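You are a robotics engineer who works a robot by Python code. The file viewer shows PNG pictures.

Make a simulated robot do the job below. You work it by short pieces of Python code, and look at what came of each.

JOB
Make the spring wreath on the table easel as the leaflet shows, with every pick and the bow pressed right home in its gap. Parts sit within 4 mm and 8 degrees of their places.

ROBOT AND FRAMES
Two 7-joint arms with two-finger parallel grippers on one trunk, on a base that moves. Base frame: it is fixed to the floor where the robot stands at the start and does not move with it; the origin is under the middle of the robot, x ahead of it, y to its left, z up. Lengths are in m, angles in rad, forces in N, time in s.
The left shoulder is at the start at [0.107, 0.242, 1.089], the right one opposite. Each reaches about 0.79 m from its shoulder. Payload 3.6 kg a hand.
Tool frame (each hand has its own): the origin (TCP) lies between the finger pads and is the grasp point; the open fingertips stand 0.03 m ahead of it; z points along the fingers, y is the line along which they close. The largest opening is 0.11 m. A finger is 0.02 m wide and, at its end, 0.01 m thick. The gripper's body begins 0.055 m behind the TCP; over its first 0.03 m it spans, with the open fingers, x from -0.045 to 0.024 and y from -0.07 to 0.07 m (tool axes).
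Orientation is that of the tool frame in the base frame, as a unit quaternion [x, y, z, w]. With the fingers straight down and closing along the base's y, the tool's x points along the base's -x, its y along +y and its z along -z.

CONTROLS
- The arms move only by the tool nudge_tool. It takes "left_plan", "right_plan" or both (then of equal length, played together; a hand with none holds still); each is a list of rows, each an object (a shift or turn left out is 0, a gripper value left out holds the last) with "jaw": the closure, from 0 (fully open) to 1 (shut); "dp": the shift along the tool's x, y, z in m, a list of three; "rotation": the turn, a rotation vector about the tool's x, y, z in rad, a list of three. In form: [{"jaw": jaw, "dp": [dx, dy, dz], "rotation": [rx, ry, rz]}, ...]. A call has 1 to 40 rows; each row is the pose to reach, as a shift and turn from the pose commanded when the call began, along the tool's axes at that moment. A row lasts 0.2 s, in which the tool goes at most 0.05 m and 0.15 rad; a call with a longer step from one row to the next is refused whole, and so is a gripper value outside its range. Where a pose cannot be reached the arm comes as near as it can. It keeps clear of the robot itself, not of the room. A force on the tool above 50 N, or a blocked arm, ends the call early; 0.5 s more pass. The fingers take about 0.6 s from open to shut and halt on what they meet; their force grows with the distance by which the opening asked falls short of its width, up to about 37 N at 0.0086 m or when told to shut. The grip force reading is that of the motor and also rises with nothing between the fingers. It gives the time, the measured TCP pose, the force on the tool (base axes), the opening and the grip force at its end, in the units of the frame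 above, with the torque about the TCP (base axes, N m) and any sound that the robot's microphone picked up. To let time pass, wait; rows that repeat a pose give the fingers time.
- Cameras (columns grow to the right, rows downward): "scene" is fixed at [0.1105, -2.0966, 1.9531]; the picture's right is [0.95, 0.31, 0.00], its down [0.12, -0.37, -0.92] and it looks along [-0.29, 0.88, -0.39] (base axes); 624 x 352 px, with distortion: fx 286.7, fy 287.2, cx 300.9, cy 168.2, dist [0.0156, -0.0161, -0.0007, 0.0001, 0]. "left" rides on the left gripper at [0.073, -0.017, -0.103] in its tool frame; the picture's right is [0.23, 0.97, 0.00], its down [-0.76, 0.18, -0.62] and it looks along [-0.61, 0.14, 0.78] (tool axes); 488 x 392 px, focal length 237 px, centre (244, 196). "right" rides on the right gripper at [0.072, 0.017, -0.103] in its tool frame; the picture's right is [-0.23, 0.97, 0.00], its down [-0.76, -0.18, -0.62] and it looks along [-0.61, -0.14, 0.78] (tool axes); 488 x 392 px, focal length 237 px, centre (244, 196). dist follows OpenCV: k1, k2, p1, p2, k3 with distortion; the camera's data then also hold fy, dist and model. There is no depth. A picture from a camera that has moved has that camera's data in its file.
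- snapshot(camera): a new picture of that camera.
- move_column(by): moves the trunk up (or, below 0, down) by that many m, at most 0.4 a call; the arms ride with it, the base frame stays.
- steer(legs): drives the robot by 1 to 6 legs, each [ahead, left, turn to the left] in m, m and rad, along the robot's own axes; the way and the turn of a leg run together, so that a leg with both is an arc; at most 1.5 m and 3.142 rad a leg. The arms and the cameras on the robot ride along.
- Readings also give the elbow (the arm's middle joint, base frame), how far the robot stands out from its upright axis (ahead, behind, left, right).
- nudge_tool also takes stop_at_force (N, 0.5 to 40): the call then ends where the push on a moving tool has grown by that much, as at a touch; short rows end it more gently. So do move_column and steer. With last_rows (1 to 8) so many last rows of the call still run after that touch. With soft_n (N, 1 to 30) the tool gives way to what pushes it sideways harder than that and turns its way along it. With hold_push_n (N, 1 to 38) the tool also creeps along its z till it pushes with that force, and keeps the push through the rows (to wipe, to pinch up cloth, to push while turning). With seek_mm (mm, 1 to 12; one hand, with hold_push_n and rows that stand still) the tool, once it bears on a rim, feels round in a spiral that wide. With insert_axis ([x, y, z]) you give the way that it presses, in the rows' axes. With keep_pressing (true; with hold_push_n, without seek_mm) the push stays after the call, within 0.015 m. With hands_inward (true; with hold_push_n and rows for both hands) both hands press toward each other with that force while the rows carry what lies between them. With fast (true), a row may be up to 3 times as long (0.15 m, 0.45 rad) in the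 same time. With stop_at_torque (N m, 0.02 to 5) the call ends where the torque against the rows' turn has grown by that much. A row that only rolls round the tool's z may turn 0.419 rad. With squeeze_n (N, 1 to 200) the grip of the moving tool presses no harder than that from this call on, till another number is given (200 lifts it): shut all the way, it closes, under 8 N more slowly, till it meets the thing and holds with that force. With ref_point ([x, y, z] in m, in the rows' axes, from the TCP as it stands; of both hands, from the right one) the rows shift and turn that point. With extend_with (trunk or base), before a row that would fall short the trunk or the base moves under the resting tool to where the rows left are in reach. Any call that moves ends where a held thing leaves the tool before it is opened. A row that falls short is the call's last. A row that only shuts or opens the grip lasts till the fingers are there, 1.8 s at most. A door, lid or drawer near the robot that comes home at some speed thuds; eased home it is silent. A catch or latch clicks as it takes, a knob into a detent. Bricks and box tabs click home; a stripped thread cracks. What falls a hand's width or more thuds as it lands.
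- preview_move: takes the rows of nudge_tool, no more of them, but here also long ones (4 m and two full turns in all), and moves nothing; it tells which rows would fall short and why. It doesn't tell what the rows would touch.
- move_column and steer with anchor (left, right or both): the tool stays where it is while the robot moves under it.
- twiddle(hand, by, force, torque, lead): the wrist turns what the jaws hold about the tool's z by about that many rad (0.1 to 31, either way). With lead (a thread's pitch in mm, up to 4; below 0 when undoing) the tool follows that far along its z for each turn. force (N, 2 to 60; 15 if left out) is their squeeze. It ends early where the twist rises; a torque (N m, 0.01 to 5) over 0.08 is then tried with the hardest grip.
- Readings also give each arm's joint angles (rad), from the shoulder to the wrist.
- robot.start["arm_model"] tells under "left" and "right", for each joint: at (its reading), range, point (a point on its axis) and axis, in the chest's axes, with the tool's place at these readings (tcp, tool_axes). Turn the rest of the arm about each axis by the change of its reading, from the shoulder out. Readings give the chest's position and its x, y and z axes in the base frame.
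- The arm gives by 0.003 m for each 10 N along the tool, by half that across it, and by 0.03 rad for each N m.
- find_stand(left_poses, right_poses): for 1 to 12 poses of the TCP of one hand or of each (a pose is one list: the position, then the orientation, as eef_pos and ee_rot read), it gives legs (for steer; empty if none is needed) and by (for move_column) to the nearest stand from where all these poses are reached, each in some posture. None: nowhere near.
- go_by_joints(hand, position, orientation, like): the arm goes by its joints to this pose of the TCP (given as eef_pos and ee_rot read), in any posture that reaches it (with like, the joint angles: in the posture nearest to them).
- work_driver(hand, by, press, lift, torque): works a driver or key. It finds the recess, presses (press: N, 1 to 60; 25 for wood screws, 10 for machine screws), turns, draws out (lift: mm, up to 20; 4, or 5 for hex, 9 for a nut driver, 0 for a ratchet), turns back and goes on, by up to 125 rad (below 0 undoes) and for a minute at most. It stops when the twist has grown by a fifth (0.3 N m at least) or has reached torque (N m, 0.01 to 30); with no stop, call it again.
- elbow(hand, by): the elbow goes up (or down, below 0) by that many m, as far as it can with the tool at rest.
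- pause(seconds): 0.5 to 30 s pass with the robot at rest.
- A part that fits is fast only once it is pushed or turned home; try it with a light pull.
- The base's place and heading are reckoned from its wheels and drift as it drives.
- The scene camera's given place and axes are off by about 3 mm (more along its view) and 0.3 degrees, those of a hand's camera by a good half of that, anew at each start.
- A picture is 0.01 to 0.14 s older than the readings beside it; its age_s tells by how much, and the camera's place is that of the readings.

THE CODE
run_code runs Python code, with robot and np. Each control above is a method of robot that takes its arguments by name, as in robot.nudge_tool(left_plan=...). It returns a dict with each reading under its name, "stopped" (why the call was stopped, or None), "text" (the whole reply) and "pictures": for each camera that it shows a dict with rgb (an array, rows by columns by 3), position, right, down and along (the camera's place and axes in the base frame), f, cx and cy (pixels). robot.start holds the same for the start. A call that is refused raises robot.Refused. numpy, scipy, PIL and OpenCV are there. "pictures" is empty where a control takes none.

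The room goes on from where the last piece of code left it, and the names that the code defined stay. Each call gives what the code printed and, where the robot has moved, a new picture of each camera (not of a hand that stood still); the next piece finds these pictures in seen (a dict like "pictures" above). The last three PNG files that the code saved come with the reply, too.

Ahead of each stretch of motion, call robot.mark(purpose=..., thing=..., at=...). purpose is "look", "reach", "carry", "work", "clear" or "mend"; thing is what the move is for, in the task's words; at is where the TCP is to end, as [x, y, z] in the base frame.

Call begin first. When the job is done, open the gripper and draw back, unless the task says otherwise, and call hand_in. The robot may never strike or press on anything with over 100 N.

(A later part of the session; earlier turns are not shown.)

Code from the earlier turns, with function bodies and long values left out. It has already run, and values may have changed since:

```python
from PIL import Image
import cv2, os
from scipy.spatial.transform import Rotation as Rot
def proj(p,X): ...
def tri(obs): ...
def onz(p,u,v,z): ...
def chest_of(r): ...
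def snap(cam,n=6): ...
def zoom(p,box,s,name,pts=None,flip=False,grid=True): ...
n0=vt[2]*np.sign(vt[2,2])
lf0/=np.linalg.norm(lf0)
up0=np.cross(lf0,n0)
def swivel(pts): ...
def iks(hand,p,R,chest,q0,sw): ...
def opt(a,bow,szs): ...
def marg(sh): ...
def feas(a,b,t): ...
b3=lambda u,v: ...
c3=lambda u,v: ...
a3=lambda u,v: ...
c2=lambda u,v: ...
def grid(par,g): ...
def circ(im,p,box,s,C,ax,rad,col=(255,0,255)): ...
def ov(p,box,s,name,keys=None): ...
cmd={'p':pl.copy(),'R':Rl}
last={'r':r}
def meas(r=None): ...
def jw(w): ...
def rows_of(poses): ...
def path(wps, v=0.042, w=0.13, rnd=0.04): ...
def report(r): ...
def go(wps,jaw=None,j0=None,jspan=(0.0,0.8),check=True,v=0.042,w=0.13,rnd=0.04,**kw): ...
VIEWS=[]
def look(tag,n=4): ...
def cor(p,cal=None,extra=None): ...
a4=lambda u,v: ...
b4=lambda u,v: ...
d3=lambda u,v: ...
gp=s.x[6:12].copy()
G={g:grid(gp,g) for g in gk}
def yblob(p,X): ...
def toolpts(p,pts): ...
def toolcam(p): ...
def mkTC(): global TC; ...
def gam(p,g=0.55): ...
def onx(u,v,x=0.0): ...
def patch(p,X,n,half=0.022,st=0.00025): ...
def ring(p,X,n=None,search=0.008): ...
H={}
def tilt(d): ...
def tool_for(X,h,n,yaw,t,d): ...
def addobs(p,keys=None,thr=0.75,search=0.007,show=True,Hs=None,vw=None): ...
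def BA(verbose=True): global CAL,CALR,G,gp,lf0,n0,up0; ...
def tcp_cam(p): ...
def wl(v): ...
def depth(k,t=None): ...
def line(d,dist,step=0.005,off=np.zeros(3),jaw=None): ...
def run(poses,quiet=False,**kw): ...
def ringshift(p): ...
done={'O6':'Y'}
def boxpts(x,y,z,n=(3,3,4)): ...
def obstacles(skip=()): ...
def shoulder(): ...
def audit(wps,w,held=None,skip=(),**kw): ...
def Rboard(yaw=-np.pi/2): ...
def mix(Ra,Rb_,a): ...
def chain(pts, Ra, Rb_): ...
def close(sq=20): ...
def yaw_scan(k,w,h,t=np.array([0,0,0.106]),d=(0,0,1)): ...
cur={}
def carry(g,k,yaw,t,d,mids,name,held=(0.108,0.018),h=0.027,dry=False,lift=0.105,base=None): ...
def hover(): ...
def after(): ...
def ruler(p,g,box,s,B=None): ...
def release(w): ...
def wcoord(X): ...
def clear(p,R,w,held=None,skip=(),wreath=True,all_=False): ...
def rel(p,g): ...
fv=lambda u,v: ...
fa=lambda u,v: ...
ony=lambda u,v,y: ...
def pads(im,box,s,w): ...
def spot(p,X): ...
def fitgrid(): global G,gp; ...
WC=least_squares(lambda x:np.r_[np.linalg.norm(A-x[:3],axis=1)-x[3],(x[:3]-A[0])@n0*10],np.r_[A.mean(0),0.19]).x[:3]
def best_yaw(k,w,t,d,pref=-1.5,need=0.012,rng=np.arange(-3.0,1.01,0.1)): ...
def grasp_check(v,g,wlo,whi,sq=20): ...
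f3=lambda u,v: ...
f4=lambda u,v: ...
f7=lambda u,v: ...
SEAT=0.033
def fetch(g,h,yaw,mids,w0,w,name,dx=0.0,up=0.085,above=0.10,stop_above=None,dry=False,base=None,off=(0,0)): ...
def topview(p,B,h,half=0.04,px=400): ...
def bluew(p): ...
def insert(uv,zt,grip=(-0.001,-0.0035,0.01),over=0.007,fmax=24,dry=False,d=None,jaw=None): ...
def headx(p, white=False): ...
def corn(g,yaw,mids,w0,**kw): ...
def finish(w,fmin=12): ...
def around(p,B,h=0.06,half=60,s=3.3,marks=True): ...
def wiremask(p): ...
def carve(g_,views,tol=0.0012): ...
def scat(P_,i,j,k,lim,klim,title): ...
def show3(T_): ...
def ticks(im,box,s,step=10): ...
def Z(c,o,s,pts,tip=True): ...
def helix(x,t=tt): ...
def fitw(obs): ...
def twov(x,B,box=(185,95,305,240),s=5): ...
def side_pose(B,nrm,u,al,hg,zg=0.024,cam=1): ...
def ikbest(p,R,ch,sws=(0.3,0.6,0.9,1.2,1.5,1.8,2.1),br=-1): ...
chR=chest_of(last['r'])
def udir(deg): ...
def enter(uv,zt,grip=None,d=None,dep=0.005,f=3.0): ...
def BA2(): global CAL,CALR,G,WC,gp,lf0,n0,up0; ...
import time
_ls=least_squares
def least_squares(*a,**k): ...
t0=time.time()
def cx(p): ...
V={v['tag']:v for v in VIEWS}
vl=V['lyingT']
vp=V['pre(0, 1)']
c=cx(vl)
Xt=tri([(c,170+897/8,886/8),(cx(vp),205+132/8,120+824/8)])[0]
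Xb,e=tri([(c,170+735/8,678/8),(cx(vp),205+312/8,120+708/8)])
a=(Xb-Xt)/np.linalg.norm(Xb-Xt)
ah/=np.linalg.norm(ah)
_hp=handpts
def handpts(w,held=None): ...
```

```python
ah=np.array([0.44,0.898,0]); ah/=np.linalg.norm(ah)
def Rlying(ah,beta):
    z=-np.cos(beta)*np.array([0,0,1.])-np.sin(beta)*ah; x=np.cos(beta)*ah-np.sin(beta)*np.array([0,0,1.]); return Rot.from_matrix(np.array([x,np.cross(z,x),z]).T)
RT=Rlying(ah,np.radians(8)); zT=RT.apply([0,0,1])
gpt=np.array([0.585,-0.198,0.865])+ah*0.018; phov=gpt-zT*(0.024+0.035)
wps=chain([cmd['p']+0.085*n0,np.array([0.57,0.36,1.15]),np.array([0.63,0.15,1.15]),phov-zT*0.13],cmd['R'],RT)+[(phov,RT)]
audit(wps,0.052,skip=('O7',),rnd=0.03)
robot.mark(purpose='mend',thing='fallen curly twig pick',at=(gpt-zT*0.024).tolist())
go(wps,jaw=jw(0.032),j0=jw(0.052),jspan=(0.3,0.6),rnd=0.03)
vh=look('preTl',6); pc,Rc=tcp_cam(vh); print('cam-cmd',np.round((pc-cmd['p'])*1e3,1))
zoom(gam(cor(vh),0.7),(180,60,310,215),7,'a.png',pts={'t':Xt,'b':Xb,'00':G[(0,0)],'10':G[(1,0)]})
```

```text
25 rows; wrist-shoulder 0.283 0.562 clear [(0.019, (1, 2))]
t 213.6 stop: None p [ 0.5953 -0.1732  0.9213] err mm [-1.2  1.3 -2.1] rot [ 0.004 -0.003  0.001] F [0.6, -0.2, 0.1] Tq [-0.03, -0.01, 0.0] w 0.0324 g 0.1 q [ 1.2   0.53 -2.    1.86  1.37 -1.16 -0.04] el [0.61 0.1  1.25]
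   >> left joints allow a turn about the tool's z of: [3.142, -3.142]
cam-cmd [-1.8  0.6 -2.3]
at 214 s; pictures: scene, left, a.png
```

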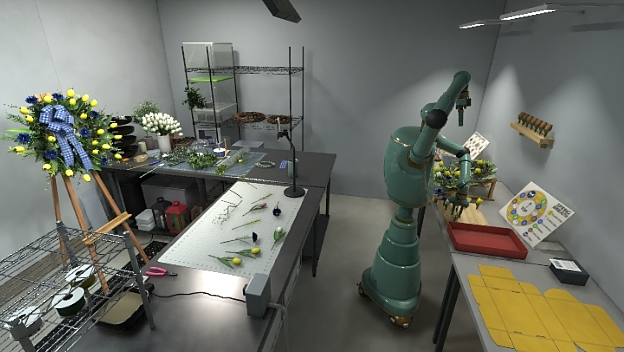

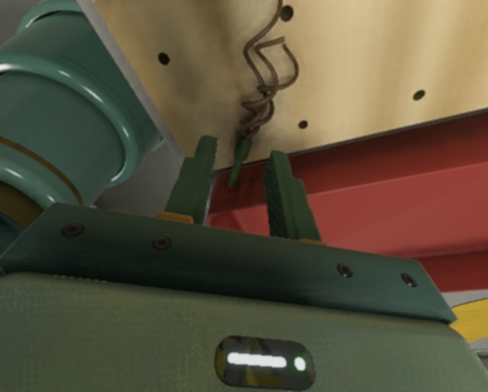

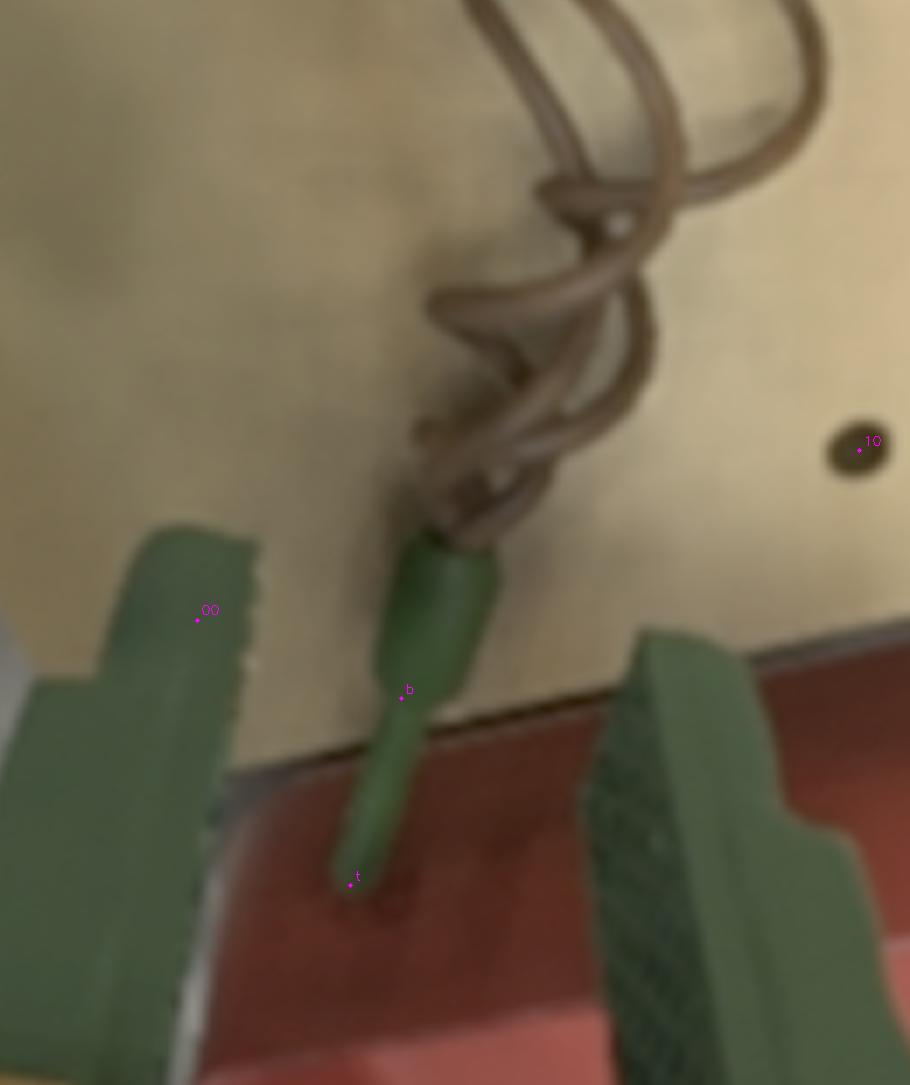

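```python
ch_=cor(vh)
LN=[(c,np.array([(897,886),(845,818),(790,745),(722,650),(690,603),(655,555)])/8+[170,0]),(cx(vp),np.array([(132,824),(205,776),(280,728),(345,690)])/8+[205,120]),(ch_,np.array([(353,878),(378,805),(401,735),(424,665),(437,620),(450,575)])/7+[180,60])]
def f(x):
    P0=x[:3]; a=np.array([np.cos(x[4])*np.cos(x[3]),np.cos(x[4])*np.sin(x[3]),np.sin(x[4])]); o=[]
    for cc,uv in LN:
        q0,q1=proj(cc,P0),proj(cc,P0+0.05*a); t=(q1-q0)/np.linalg.norm(q1-q0); o+=list((uv-q0)@[t[1],-t[0]])+[(uv[0]-q0)@t]
    return np.array(o)
s=least_squares(f,[*Xt,1.1,0.08]); x=s.x; print(x,np.degrees(x[3:]),np.round(s.fun,1))
Xt=x[:3]; aT=np.array([np.cos(x[4])*np.cos(x[3]),np.cos(x[4])*np.sin(x[3]),np.sin(x[4])])
ims=[]
for cc,box,s_ in [(c,(235,50,295,120),9),(ch_,(212,125,272,195),9)]:
    im=zoom(gam(cc,0.7),box,s_,None); box=np.array(box)
    for L_,rad in [(0,0.0025),(0.033,0.0025),(0.036,0.0055),(0.054,0.0055)]: circ(im,cc,box,s_,Xt+L_*aT,aT,rad)
    ims.append(im)
Image.fromarray(np.hstack(ims)).save('a.png'); print([np.round(Xt+L_*aT,4) for L_ in (0.035,0.055)])
```

```text
[ 0.57   -0.2301  0.8602  1.1066  0.1766] [63.4016 10.1206] [ 0.1  0.3  0.5  0.4  0.2  0.2 -0.  -0.4  0.1  0.5  0.4 -0.4 -0.1 -0.4 -0.5 -0.5 -0.4 -0.2  0.5]
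[array([ 0.5854, -0.1993,  0.8663]), array([ 0.5943, -0.1817,  0.8698])]
at 214 s; pictures: a.png
```

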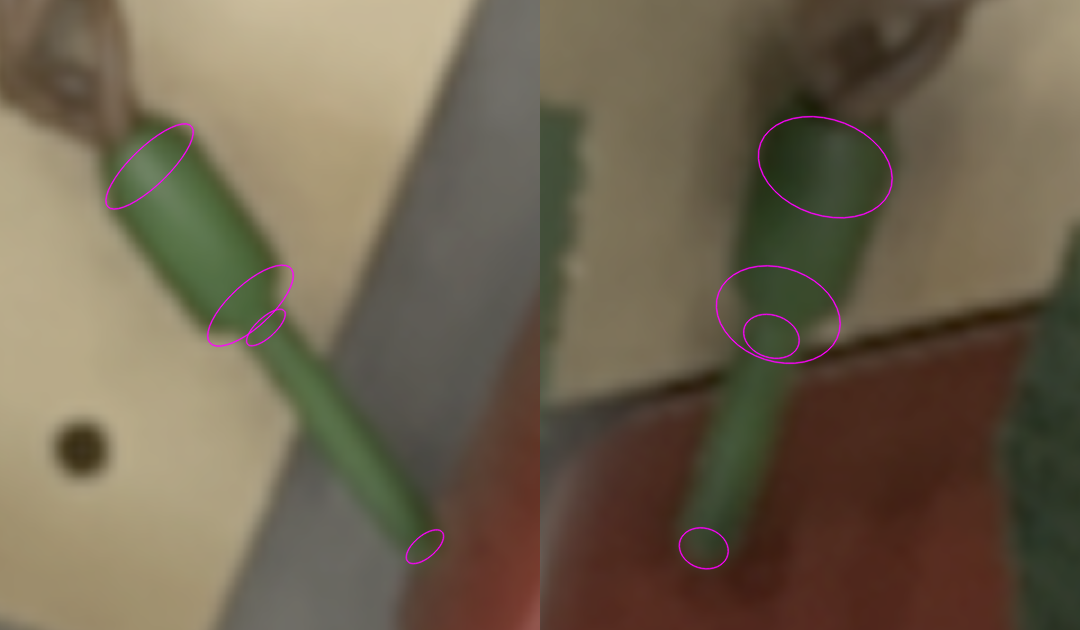

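```python
pc,Rc=tcp_cam(vh); bias=pc-cmd['p']
gpt=Xt+0.051*aT; ah=np.array([aT[0],aT[1],0])/np.hypot(*aT[:2]); RT2=Rlying(ah,np.radians(8)); zT=RT2.apply([0,0,1])
p1=gpt-zT*0.040-bias; p2=gpt-zT*0.014-bias
ps=[(cmd['p']+(p1-cmd['p'])*(i+1)/4,mix(cmd['R'],RT2,(i+1)/4),None) for i in range(4)]+[(p1+(p2-p1)*(i+1)/9,RT2,None) for i in range(9)]
r=run(ps,stop_at_force=2.5,quiet=True)
if r['stopped']: cmd['p']=p2+zT*((meas(r)[0]-p2)@zT)
report(r)
vt=look('touchT',4); pc,Rc=tcp_cam(vt)
for nm,(p,R) in (('cam',(pc,Rc)),('read',meas())): print(nm,'lowest corner above board',(p+R.apply([0.01,0,0.03]))[2]-gp[2],'grip point in tool',R.inv().apply(gpt-p))
zoom(gam(cor(vt),0.7),(190,90,300,230),7,'a.png',pts={'t':Xt,'b':Xt+0.035*aT,'e':Xt+0.057*aT})
```

```text
t 216.9 stop: stopped in row 13 (left hand): the force on the tool changed by as much as was asked; the commanded pose now lies on the row's line, as far along as the tool got p [ 0.5949 -0.1836  0.887 ] err mm [-0.4  0.3 -0. ] rot [ 0.007 -0.006  0.002] F [0.3, 1.4, 2.0] Tq [0.03, 0.04, 0.01] w 0.0324 g 0.2 q [ 1.13  0.47 -2.    1.74  1.33 -1.1  -0.09] el [0.6  0.08 1.23]
   >> left joints allow a turn about the tool's z of: [3.142, -3.142]
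   >> stopped in row 13 (left hand): the force on the tool changed by as much as was asked; the commanded pose now lies on the row's line, as far along as the tool got
cam lowest corner above board -0.0018775425730737094 grip point in tool [ 0.0002 -0.0005  0.0169]
read lowest corner above board -0.0007266285010719686 grip point in tool [-0.0002 -0.0014  0.0181]
at 217 s; pictures: scene, left, a.png
```

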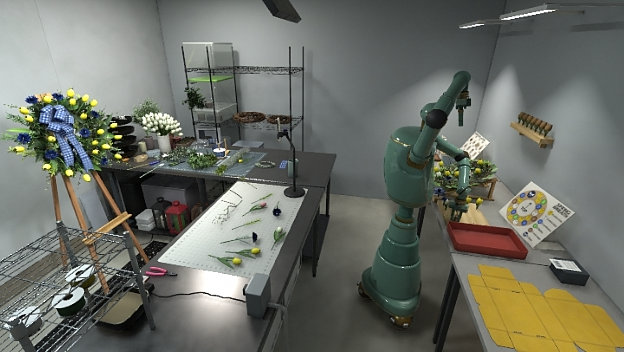

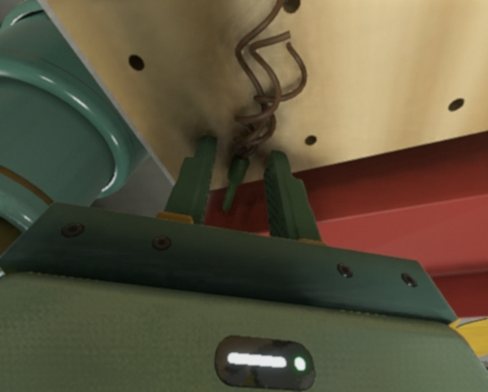

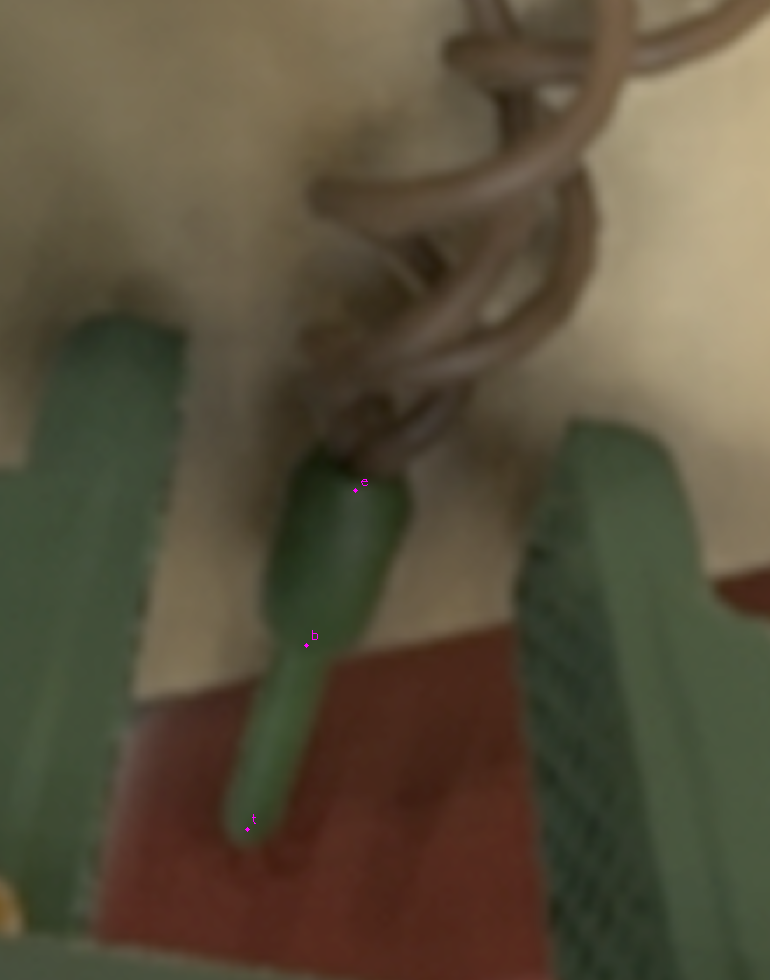

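```python
p1=cmd['p']-zT*0.0055
r=run([(p1,cmd['R'],None),(p1,cmd['R'],1.0)],squeeze_n=32)
vg=look('gTl',4); pc,Rc=tcp_cam(vg)
for nm,(p,R) in (('cam',(pc,Rc)),('read',meas())): print(nm,'tip in tool',R.inv().apply(Xt-p),'axis',R.inv().apply(aT))
zoom(gam(cor(vg),0.7),(190,90,300,230),7,'a.png',pts={'t':Xt,'b':Xt+0.035*aT,'e':Xt+0.057*aT})
```

```text
t 218.3 stop: None p [ 0.595  -0.1827  0.8922] err mm [-0.6  0.5 -0.3] rot [ 0.005 -0.002 -0.002] F [0.4, -0.2, -0.6] Tq [0.03, 0.03, 0.02] w 0.0104 g 26.6 q [ 1.14  0.48 -2.    1.75  1.34 -1.12 -0.09] el [0.61 0.09 1.23]
   >> left joints allow a turn about the tool's z of: [3.142, -3.142]
cam tip in tool [-0.0486 -0.0012  0.0385] axis [ 0.9519 -0.0024 -0.3065]
read tip in tool [-0.0488 -0.001   0.0389] axis [ 0.9521 -0.0023 -0.3056]
at 218 s; pictures: scene, left, a.png
```

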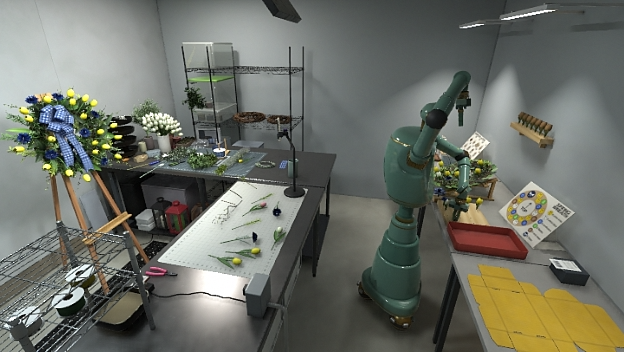

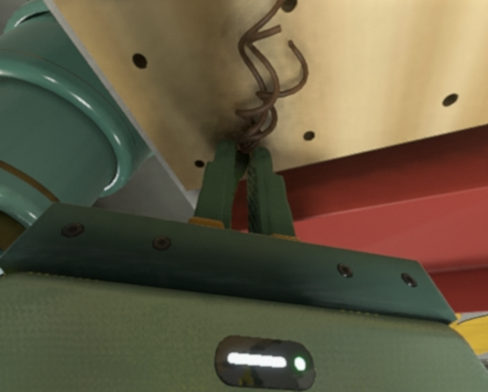

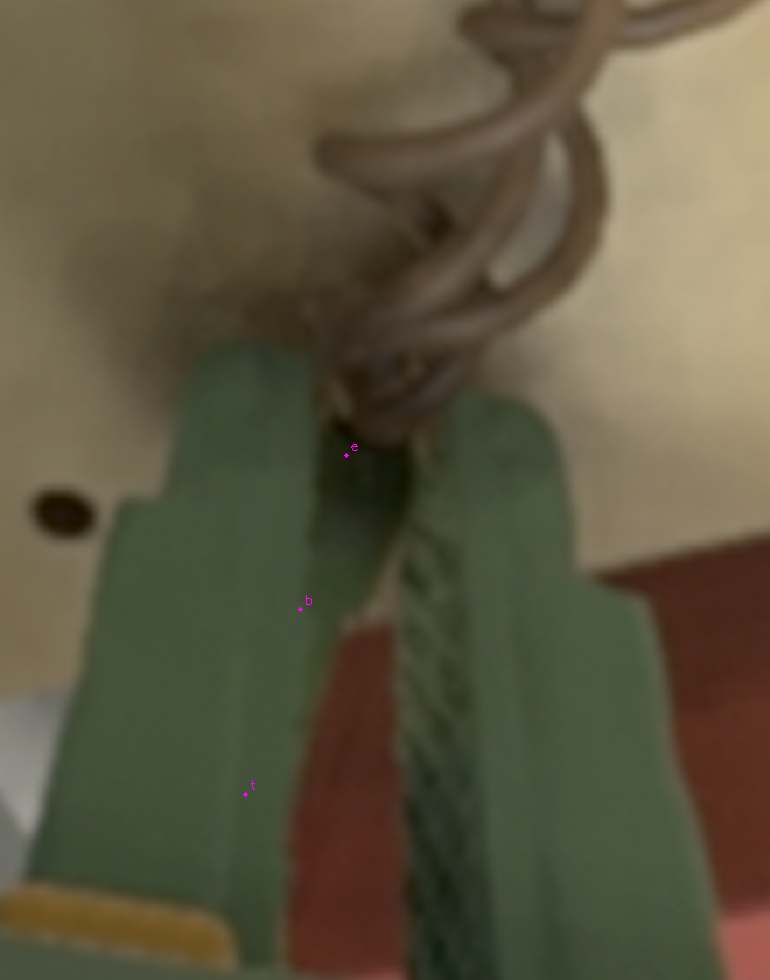

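```python
def side_for(k,h,az,t,d):
    # pick's direction d (toward its tip, tool axes) along -n; the hand lies toward azimuth az
    d=np.array(d,float); d/=np.linalg.norm(d); e=np.array([0,0,-1.]); e=e-(e@d)*d; e/=np.linalg.norm(e); u=udir(az)
    R=Rot.from_matrix(np.array([-n0,u,np.cross(-n0,u)]).T@np.array([d,e,np.cross(d,e)])); return H[k]+h*n0-R.apply(t),R
tS=np.array([-0.0487,0,0.0392]); dS=np.array([-0.952,0,0.306])
def twigpts(t,d):
    d=np.array(d)/np.linalg.norm(d); a=np.cross(d,[0,1,0]); b=np.cross(d,a)
    return np.array([t-L_*d for L_ in np.arange(0,0.06,0.01)]+[t-L_*d+rad*(np.cos(q)*a+np.sin(q)*b) for L_,rad in [(0.08,0.013),(0.11,0.02),(0.14,0.02)] for q in np.arange(6)*np.pi/3])
_hp2=handpts
def handpts(w,held=None):
    if isinstance(held,np.ndarray): return np.vstack([_hp2(w,None),held])
    return _hp2(w,held)
ph,Rh=side_for('O3',0.02,-90,tS,dS); print(ph,Rh.as_matrix(),np.degrees((cmd['R'].inv()*Rh).magnitude()))
p0=cmd['p'].copy(); R0=cmd['R']
wps=[(p0+[0.003,0.006,0.05],R0),(np.array([0.62,-0.13,1.04]),mix(R0,Rh,0.25)),(np.array([0.65,0.04,1.09]),mix(R0,Rh,0.7)),(ph+0.035*n0-0.025*lf0,Rh),(ph,Rh)]
audit(wps,0.011,held=twigpts(tS,dS),rnd=0.03); go(wps,check='only',rnd=0.03)
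pe,Re=side_for('O3',-0.039,-90,tS,dS)
print(robot.preview_move(left_plan=rows_of([(p,R,None) for p,R in path(wps+[(pe,Re)],rnd=0.03)[0]]))['text'])
```

```text
[0.673  0.197  1.0491] [[-0.411   0.9104  0.0469]
 [ 0.2736  0.0741  0.959 ]
 [ 0.8696  0.4069 -0.2795]] 93.59770782605456
17 rows; wrist-shoulder 0.337 0.423 clear [(0.002, (1, 2)), (0.018, (1, 2)), (0.004, (1, 2)), (0.021, (1, 2)), (0.015, 'wreath')]
17 every row is in reach
every row is in reach
at 218 s; pictures: scene
```

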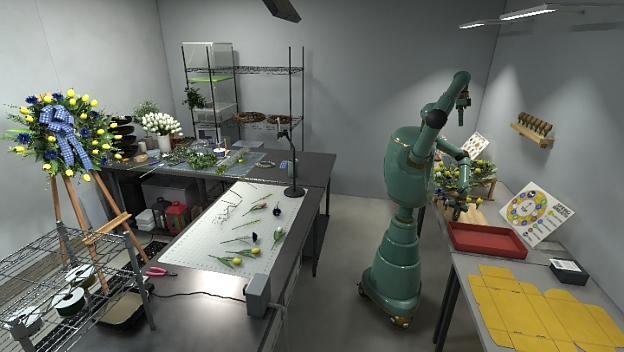

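```python
wps=[(p0+[0.0,-0.003,0.05],R0),(np.array([0.60,-0.185,1.03]),mix(R0,Rh,0.25)),(np.array([0.63,-0.07,1.09]),mix(R0,Rh,0.55)),(np.array([0.65,0.07,1.095]),mix(R0,Rh,0.85)),(ph+0.035*n0-0.025*lf0,Rh),(ph,Rh)]
audit(wps,0.011,held=twigpts(tS,dS),rnd=0.03)
robot.mark(purpose='carry',thing='curly twig pick',at=side_for('O3',-0.033,-90,tS,dS)[0].tolist())
r=go(wps,rnd=0.03,v=0.036,w=0.11)
cur.update(k='O3',name='curly twig pick',t=tS,d=dS)
vs_=look('sO3',6); cur['v']=vs_; pc,Rc=tcp_cam(vs_)
print('tip rel hole: cam',wl(pc+Rc.apply(tS)-H['O3']),'read',depth('O3',tS),ringshift(vs_))
Image.fromarray(np.hstack([zoom(gam(x,0.7),(190,0,320,230),4.3,None,pts=({'h':H['O3']} if x is not vg else None)) for x in (vg,cor(vs_))])).save('a.png')
```

```text
18 rows; wrist-shoulder 0.347 0.423 clear [(0.004, (1, 2)), (0.015, 'wreath')]
t 223.0 stop: None p [0.6716 0.1975 1.0511] err mm [-1.4  0.5  2. ] rot [ 0.005 -0.002 -0.005] F [0.8, -0.2, -0.5] Tq [0.01, 0.0, -0.03] w 0.0104 g 26.5 q [ 1.56  0.76 -2.51  1.79  1.93 -2.48  1.25] el [0.6  0.17 1.34]
   >> left joints allow a turn about the tool's z of: [4.363, -1.745]
tip rel hole: cam [ 1.5  1.6 22.8] read [-0.2  0.7 22.5] {'O0': [0.5, -3.2], 'I6': [1.7, -2.5], 'I7': [1.7, -3.0], 'I8': [1.2, -3.5], 'bow': [0.5, -3.5]}
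at 223 s; pictures: scene, left, a.png
```

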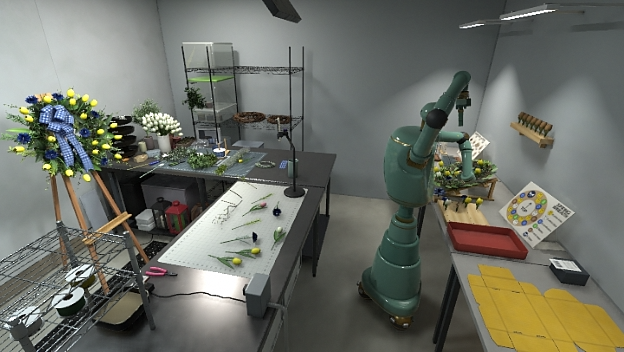

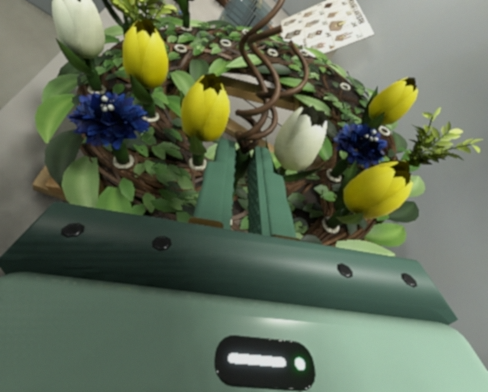

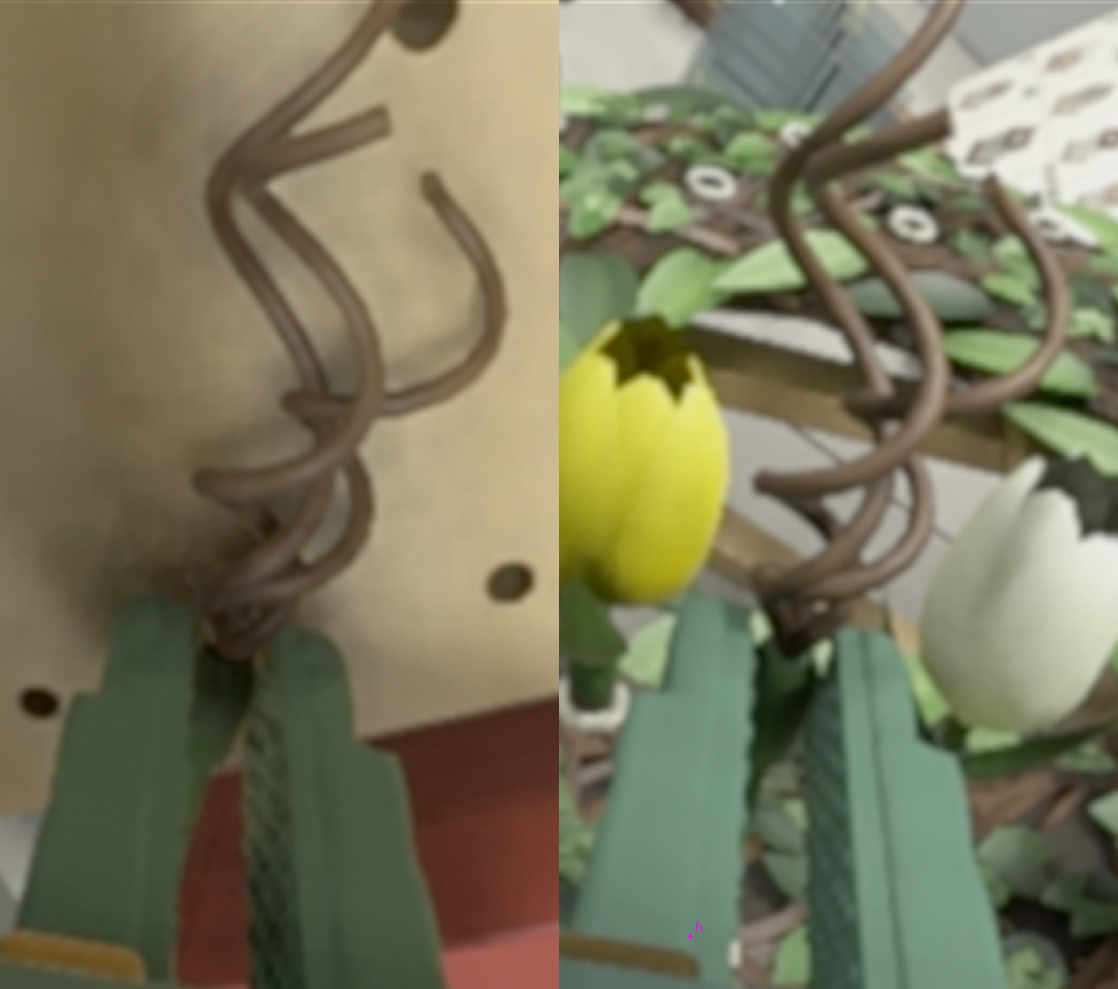

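```python
def side_insert(corr,h0,over=0.005):
    k=cur['k']; p0=cmd['p'].copy(); R=cmd['R']; lat=corr[0]*up0+corr[1]*lf0; N=int(np.ceil((h0+0.005)/0.005))
    ps=[(p0+lat*min(1,(i+1)/2)-n0*(h0+0.005)*(i+1)/N,R,None) for i in range(N)]
    robot.mark(purpose='work',thing=cur['name']+' into its gap',at=(ps[-1][0]-0.028*n0).tolist())
    r=run(ps,stop_at_force=3.0,quiet=True)
    if r['stopped']: cmd['p']=ps[-1][0]+n0*((meas(r)[0]-ps[-1][0])@n0)
    report(r); print('tip',depth(k,cur['t']),'F',wl(np.array(r['left_ft_force']))/1e3)
    if r['stopped'] and -depth(k,cur['t'])[2]<5.5: return False
    dep=-depth(k,cur['t'])[2]/1e3
    r=run(line(-n0,SEAT-dep+over),stop_at_force=22); after()
    Image.fromarray(np.hstack([zoom(gam(x,0.7),(160,0,330,235),3.5,None) for x in (cur['v'],VIEWS[-1])])).save('b.png')
    return True
side_insert((-0.0002,-0.0011),0.022)
```

```text
t 224.6 stop: None p [0.6825 0.1962 1.0259] err mm [-1.4 -0.6  1.6] rot [ 0.004 -0.001 -0.001] F [-1.8, -1.4, 0.7] Tq [-0.03, 0.03, 0.02] w 0.0104 g 27.4 q [ 1.45  0.74 -2.43  1.67  1.86 -2.45  1.18] el [0.6  0.17 1.32]
   >> left joints allow a turn about the tool's z of: [4.363, -1.745]
tip [-0.7 -1.4 -4.9] F [-1.4576 -1.2495  1.4157]
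t 226.4 stop: None p [0.6941 0.1944 0.9977] err mm [-3.2 -3.5  3.6] rot [ 0.021 -0.001  0.   ] F [-6.8, -4.9, 13.2] Tq [0.41, 0.05, 0.2] w 0.0104 g 27.3 q [ 1.31  0.72 -2.31  1.51  1.77 -2.44  1.1 ] el [0.59 0.16 1.28]
   >> left joints allow a turn about the tool's z of: [4.189, -1.92]
depth mm 33.7 34.9 F [-1.2 -4.3 15. ] rings {}
at 226 s; pictures: scene, left, b.png
```

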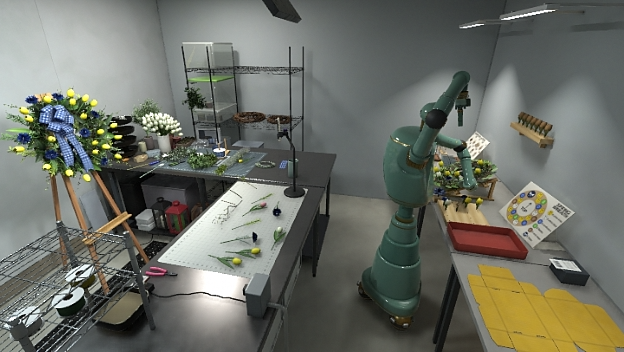

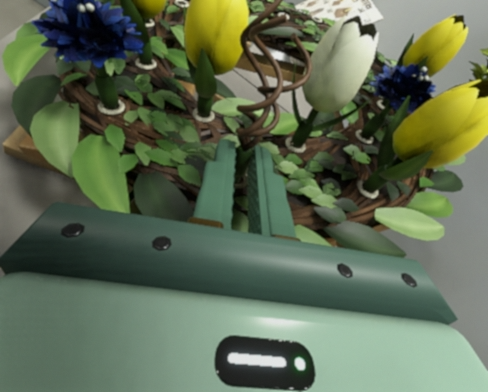

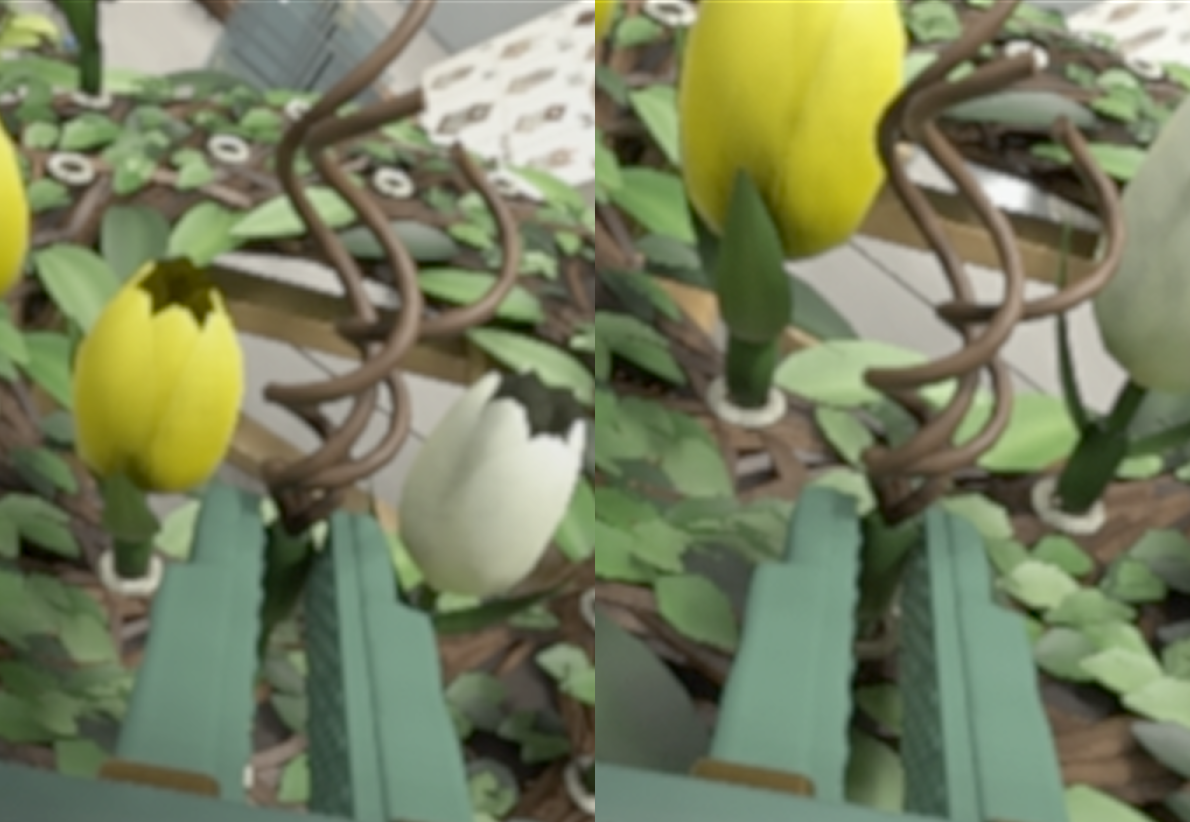

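```python
v=look('now',6)
Image.fromarray(cv2.resize(gam(v,0.7)['rgb'],None,fx=2,fy=2,interpolation=cv2.INTER_CUBIC)).save('a.png')
print([x['tag'] for x in VIEWS[-8:]])
Image.fromarray(np.hstack([zoom(gam(x,0.7),(160,0,330,235),3.5,None) for x in (cur['v'],v)])).save('b.png')
s=snap('scene',6)
print(proj(s,H['O3']))
u,w=proj(s,H['O3']); zoom(s,(int(u)-60,int(w)-50,int(u)+60,int(w)+40),8,'c.png')
```

```text
['iO7', 'rO7', 'preTl', 'touchT', 'gTl', 'sO3', 'iO3', 'now']
[465.5151 183.6642]
at 226 s; pictures: a.png, b.png, c.png
```

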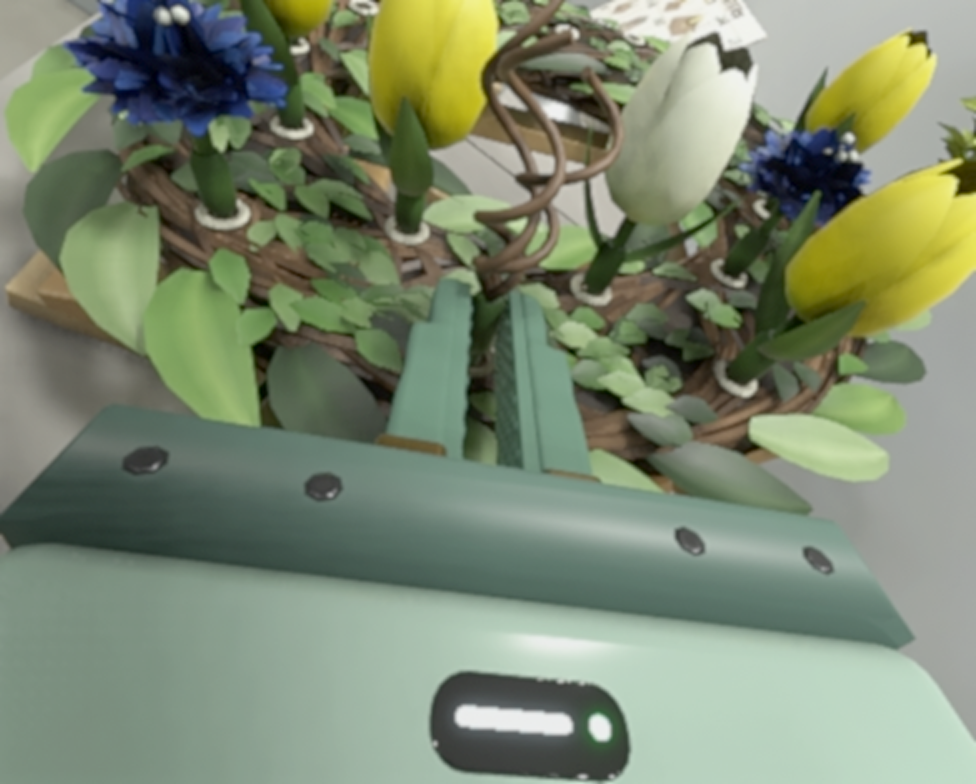

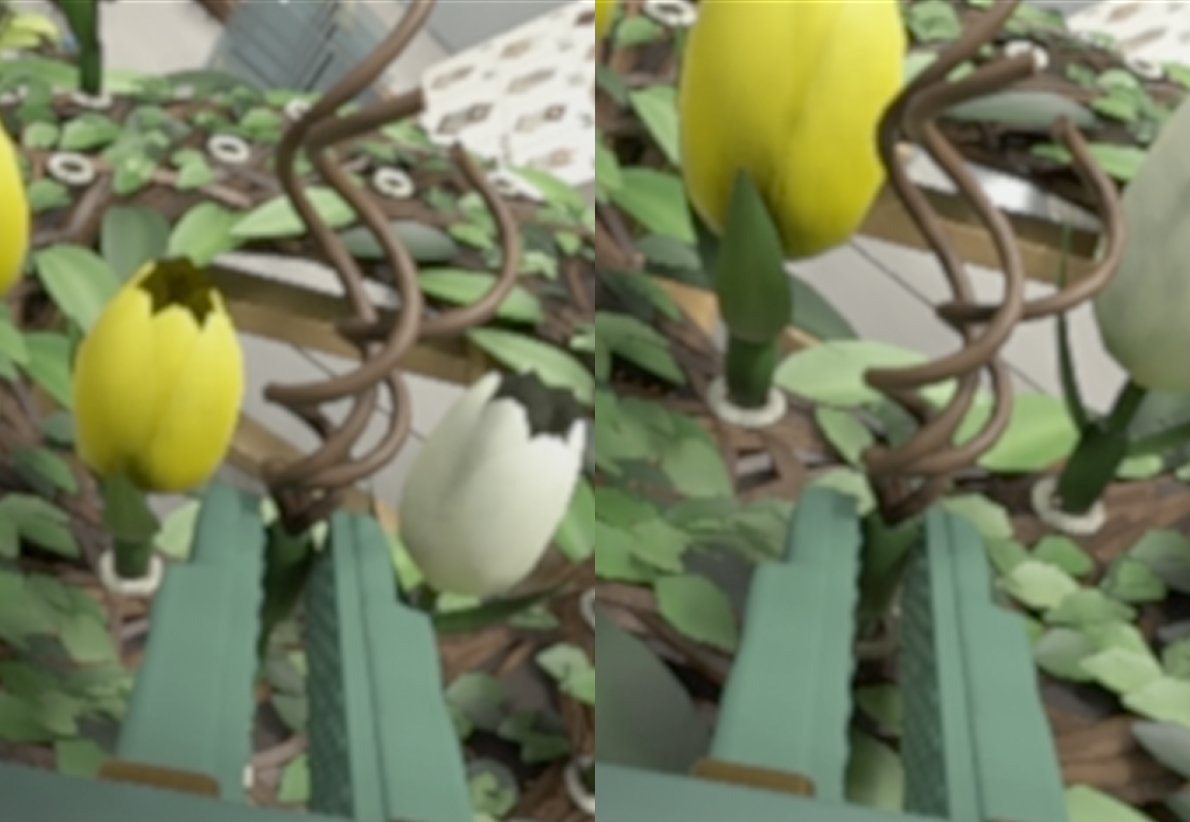

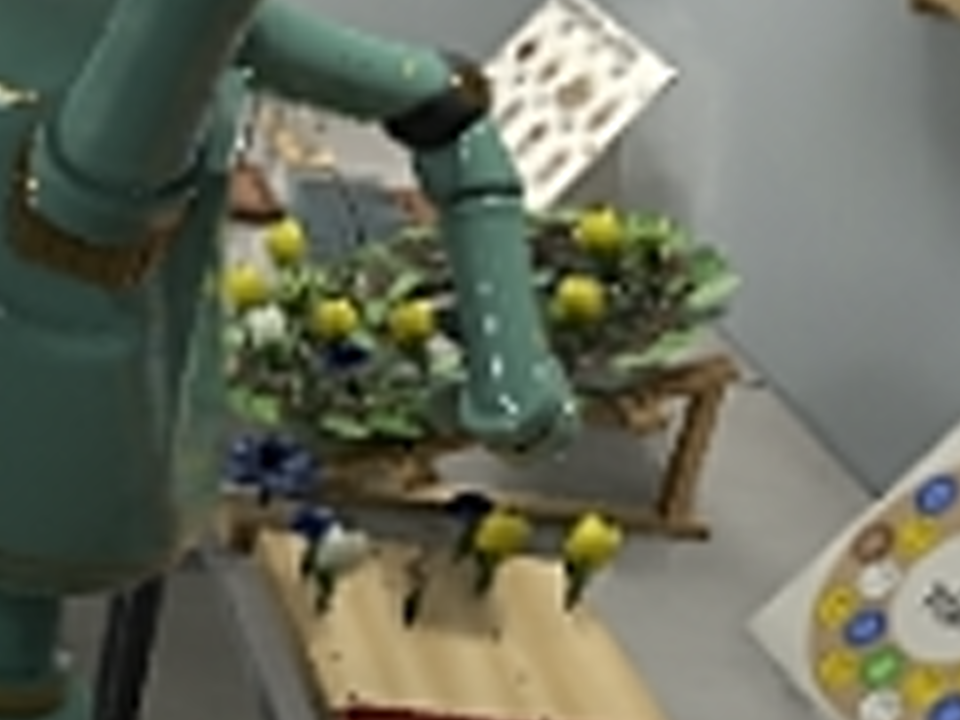

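```python
p0=cmd['p'].copy(); R=cmd['R']
lat=-0.0018*lf0-0.0004*up0
ps=[(p0+lat,R,1.0),(p0+lat-0.002*n0,R,1.0),(p0+lat-0.004*n0,R,1.0)]
robot.mark(purpose='work',thing='curly twig pick into its gap',at=ps[-1][0].tolist())
r=run(ps,squeeze_n=200)
after()
Image.fromarray(np.hstack([zoom(gam(x,0.7),(160,0,330,235),3.5,None) for x in (VIEWS[-2],VIEWS[-1])])).save('b.png')
```

```text
t 227.4 stop: None p [0.6957 0.194  0.9971] err mm [-3.  -2.2  6.8] rot [ 0.024 -0.003  0.004] F [-7.3, -2.2, 18.3] Tq [0.52, 0.01, 0.19] w 0.0104 g 26.7 q [ 1.3   0.7  -2.3   1.49  1.77 -2.44  1.1 ] el [0.6  0.15 1.28]
   >> left joints allow a turn about the tool's z of: [4.189, -1.92]
   >> heard: snap
depth mm 36.1 36.0 F [ 0.6 -1.6 19.7] rings {}
at 227 s; pictures: scene, b.png
```

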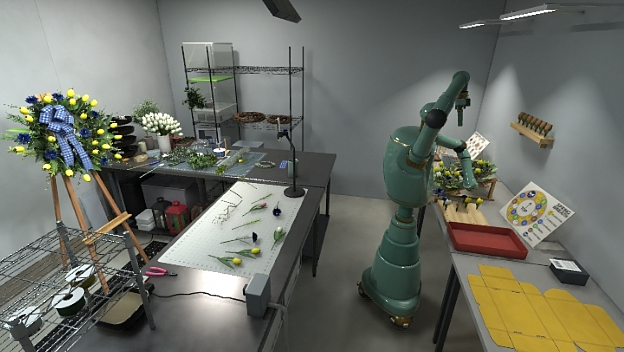

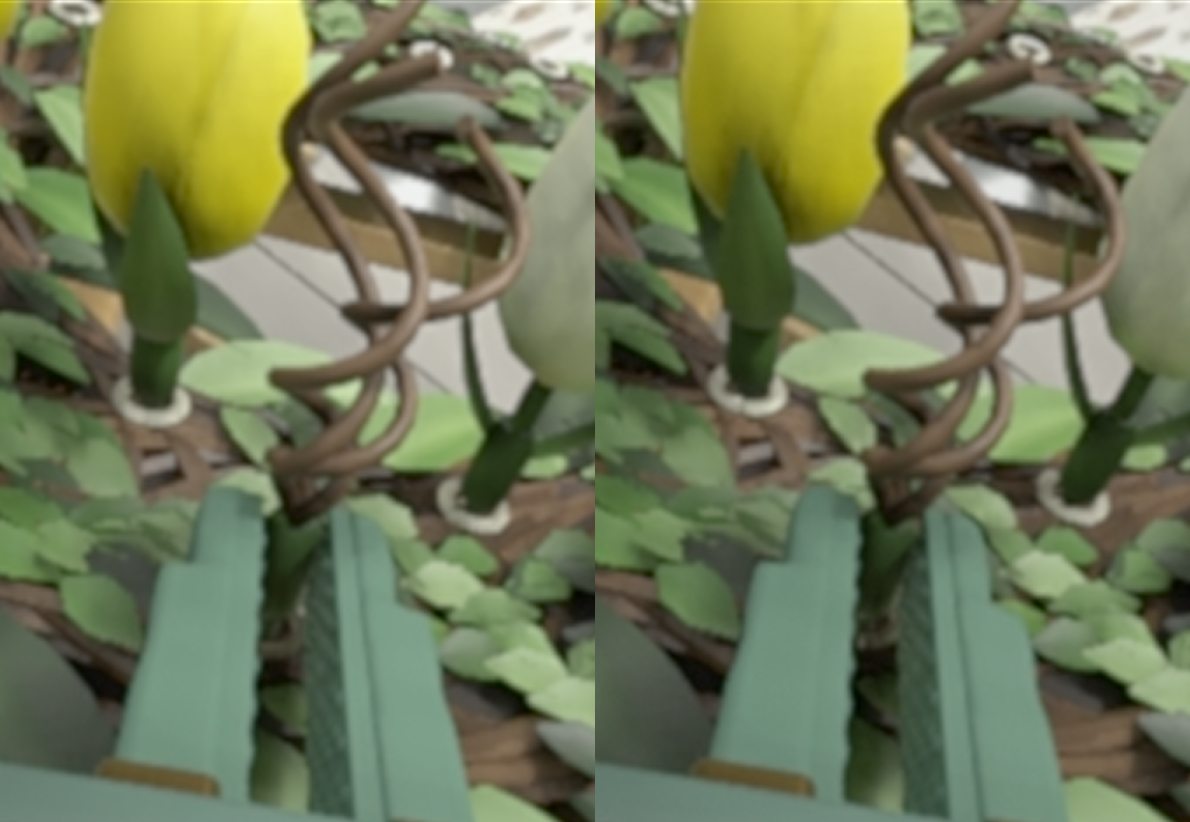

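```python
done['O3']='T'
g=(1,2); uT=np.array([0.08,-1,0]); uT/=np.linalg.norm(uT); Z=np.array([0,0,1.])
al=np.radians(30)
pg,Rg=side_pose(G[g],Z,uT,al,0.023,zg=0.0225)
print(pg,Rg.as_matrix().round(3))
t2=Rg.inv().apply(G[g]-0.028*Z-pg); d2=Rg.inv().apply(-Z); print(t2,d2)
print('grasp clear',clear(pg,Rg,0.03,skip=(g,),all_=True))
ch=chest_of(last['r']); print(ikbest(pg,Rg,ch))
for az in (-70,-80,-90,-100,-110,-120):
    p,R=side_for('O8',-0.033,az,t2,d2); print(az,np.round(p,3),clear(p,R,0.03,all_=True),round(np.linalg.norm(p-0.19*R.apply([0,0,1])-shoulder()),3),ikbest(p,R,ch))
print({k:np.round(wl(H[k]-WC)) for k in H})
```

```text
[ 0.6279 -0.0676  0.8909] [[-0.04   0.997 -0.069]
 [ 0.498  0.08   0.863]
 [ 0.866 -0.    -0.5  ]]
[-0.0442 -0.      0.048 ] [-0.866  0.     0.5  ]
grasp clear [(0.018, (0, 2)), (0.05, (0, 3)), (0.055, (2, 3))]
[(0.43, 1.8, [1.0, 0.1, -2.1, 1.1, 2.1, -2.4, 0.8])]
-70 [0.669 0.576 1.007] [(0.001, 'wreath'), (0.037, 'O7'), (0.039, 'I0')] 0.607 []
-80 [0.666 0.575 1.006] [(0.001, 'wreath'), (0.022, 'O7'), (0.058, 'I5')] 0.589 [(0.58, 2.1, [0.7, 1.2, -1.4, 0.6, 0.8, -1.0, -0.4])]
-90 [0.663 0.574 1.004] [(0.001, 'wreath'), (0.007, 'O7'), (0.043, 'I5')] 0.576 [(0.75, 2.1, [0.5, 1.2, -1.1, 0.8, 0.6, -0.9, -0.3])]
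-100 [0.66  0.574 1.003] [(-0.004, 'O7'), (0.001, 'wreath'), (0.01, 'I5')] 0.569 [(0.84, 2.1, [0.2, 1.3, -0.9, 0.9, 0.3, -0.9, -0.3])]
-110 [0.657 0.575 1.002] [(-0.016, 'O7'), (-0.009, 'I5'), (0.001, 'wreath')] 0.566 [(0.86, 2.1, [0.0, 1.2, -0.7, 0.9, -0.0, -0.8, -0.2])]
-120 [0.654 0.576 1.   ] [(-0.019, 'I5'), (-0.013, 'O7'), (0.001, 'wreath')] 0.57 [(0.82, 2.1, [-0.1, 1.2, -0.6, 0.9, -0.4, -0.7, -0.0])]
{'O0': array([189.,  -0.,   0.]), 'I0': array([135., -40.,   0.]), 'O3': array([ -27., -187.,    0.]), 'I3': array([ -59., -128.,    0.]), 'O4': array([-124., -143.,    0.]), 'I4': array([-118.,  -76.,    0.]), 'O5': array([-181.,  -53.,    0.]), 'I5': array([-141.,    0.,    0.]), 'O6': array([-181.,   54.,    0.]), 'I6': array([-118.,   76.,    0.]), 'O7': array([-124.,  143.,    0.]), 'I7': array([-58., 128.,   0.]), 'I8': array([ 20., 139.,   0.]), 'O9': array([ 79., 172.,   0.]), 'bow': array([144.,  93.,   0.]), 'O1': array([ 159., -102.,    0.]), 'I1': array([  92., -107.,    0.]), 'O2': array([  78., -172.,    0.]), 'I2': array([  20., -139.,    0.]), 'O8': array([-27., 187.,   0.])}
at 227 s; pictures: none, as the robot has not moved
```

```python
p0=cmd['p'].copy(); R0=cmd['R']; z0=R0.apply([0,0,1])
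p1=p0+0.0068*n0-0.0005*lf0
zg_=Rg.apply([0,0,1])
pre=pg-0.035*zg_
wps=[(p1-0.03*z0+0.008*n0,R0),(np.array([0.68,0.12,1.04]),mix(R0,Rg,0.25)),(np.array([0.645,-0.02,1.04]),mix(R0,Rg,0.65)),(np.array([0.633,-0.125,1.0]),mix(R0,Rg,0.9)),(pg-0.075*zg_+[0,0,0.008],Rg),(pre,Rg)]
save=cmd['p'].copy(); cmd['p']=p1
audit(wps,0.032,skip=(),rnd=0.03); go(wps,check='only',rnd=0.03)
cmd['p']=save
```

```text
13 rows; wrist-shoulder 0.435 0.55 clear [(0.004, 'O3'), (0.014, 'O3'), (0.019, (1, 2)), (0.024, (1, 2)), (0.008, (1, 2)), (0.001, (1, 2))]
13 every row is in reach
at 227 s; pictures: scene
```

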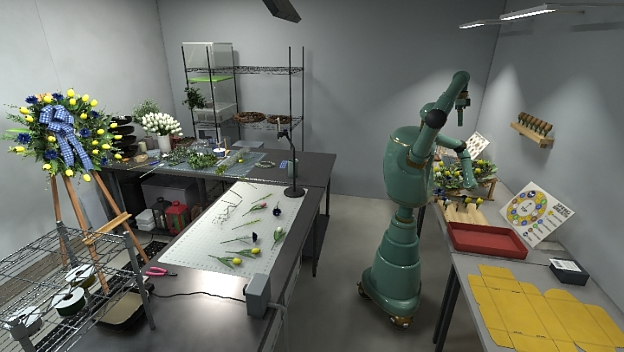

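```python
robot.mark(purpose='clear',thing='curly twig pick',at=wps[0][0].tolist())
r=run([((p0+p1)/2,R0,None),(p1,R0,None),(p1,R0,jw(0.032))])
v=look('rO3',3); pc,Rc=tcp_cam(v); print('cam-cmd',np.round((pc-cmd['p'])*1e3,1))
Image.fromarray(np.hstack([zoom(gam(x,0.7),(160,0,330,235),3.5,None) for x in (VIEWS[-2],VIEWS[-1])])).save('b.png')
assert np.linalg.norm(r['left_ft_force'])<2.5
robot.mark(purpose='reach',thing='curly twig pick',at=pg.tolist())
go(wps,rnd=0.03)
v=look('preT2',5); pc,Rc=tcp_cam(v); print('cam-cmd',np.round((pc-cmd['p'])*1e3,1))
zoom(gam(cor(v),0.7),(160,0,330,235),4.5,'a.png',pts={'b':G[g],'6':G[g]+0.006*Z,'23':G[g]+0.023*Z,'50':G[g]+0.05*Z})
```

```text
t 228.3 stop: None p [0.6947 0.196  0.9987] err mm [-1.3  0.5  2.2] rot [-0.001 -0.007  0.003] F [0.0, 0.3, 0.0] Tq [-0.01, 0.02, 0.0] w 0.0313 g 0.1 q [ 1.31  0.73 -2.3   1.52  1.76 -2.43  1.1 ] el [0.6  0.16 1.28]
   >> left joints allow a turn about the tool's z of: [4.189, -1.92]
cam-cmd [0.3 1.1 1.1]
t 231.3 stop: None p [ 0.6298 -0.098   0.9081] err mm [-0.6 -0.1 -0.3] rot [ 0.002  0.001 -0.002] F [-0.3, -0.8, -0.1] Tq [0.01, -0.01, 0.01] w 0.0313 g 0.1 q [ 1.04  0.02 -2.1   1.05  2.19 -2.49  0.95] el [ 0.59 -0.05  1.2 ]
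   >> left joints allow a turn about the tool's z of: [4.189, -2.269]
cam-cmd [-0.9  0.5  0.5]
at 231 s; pictures: scene, left, b.png, a.png
```

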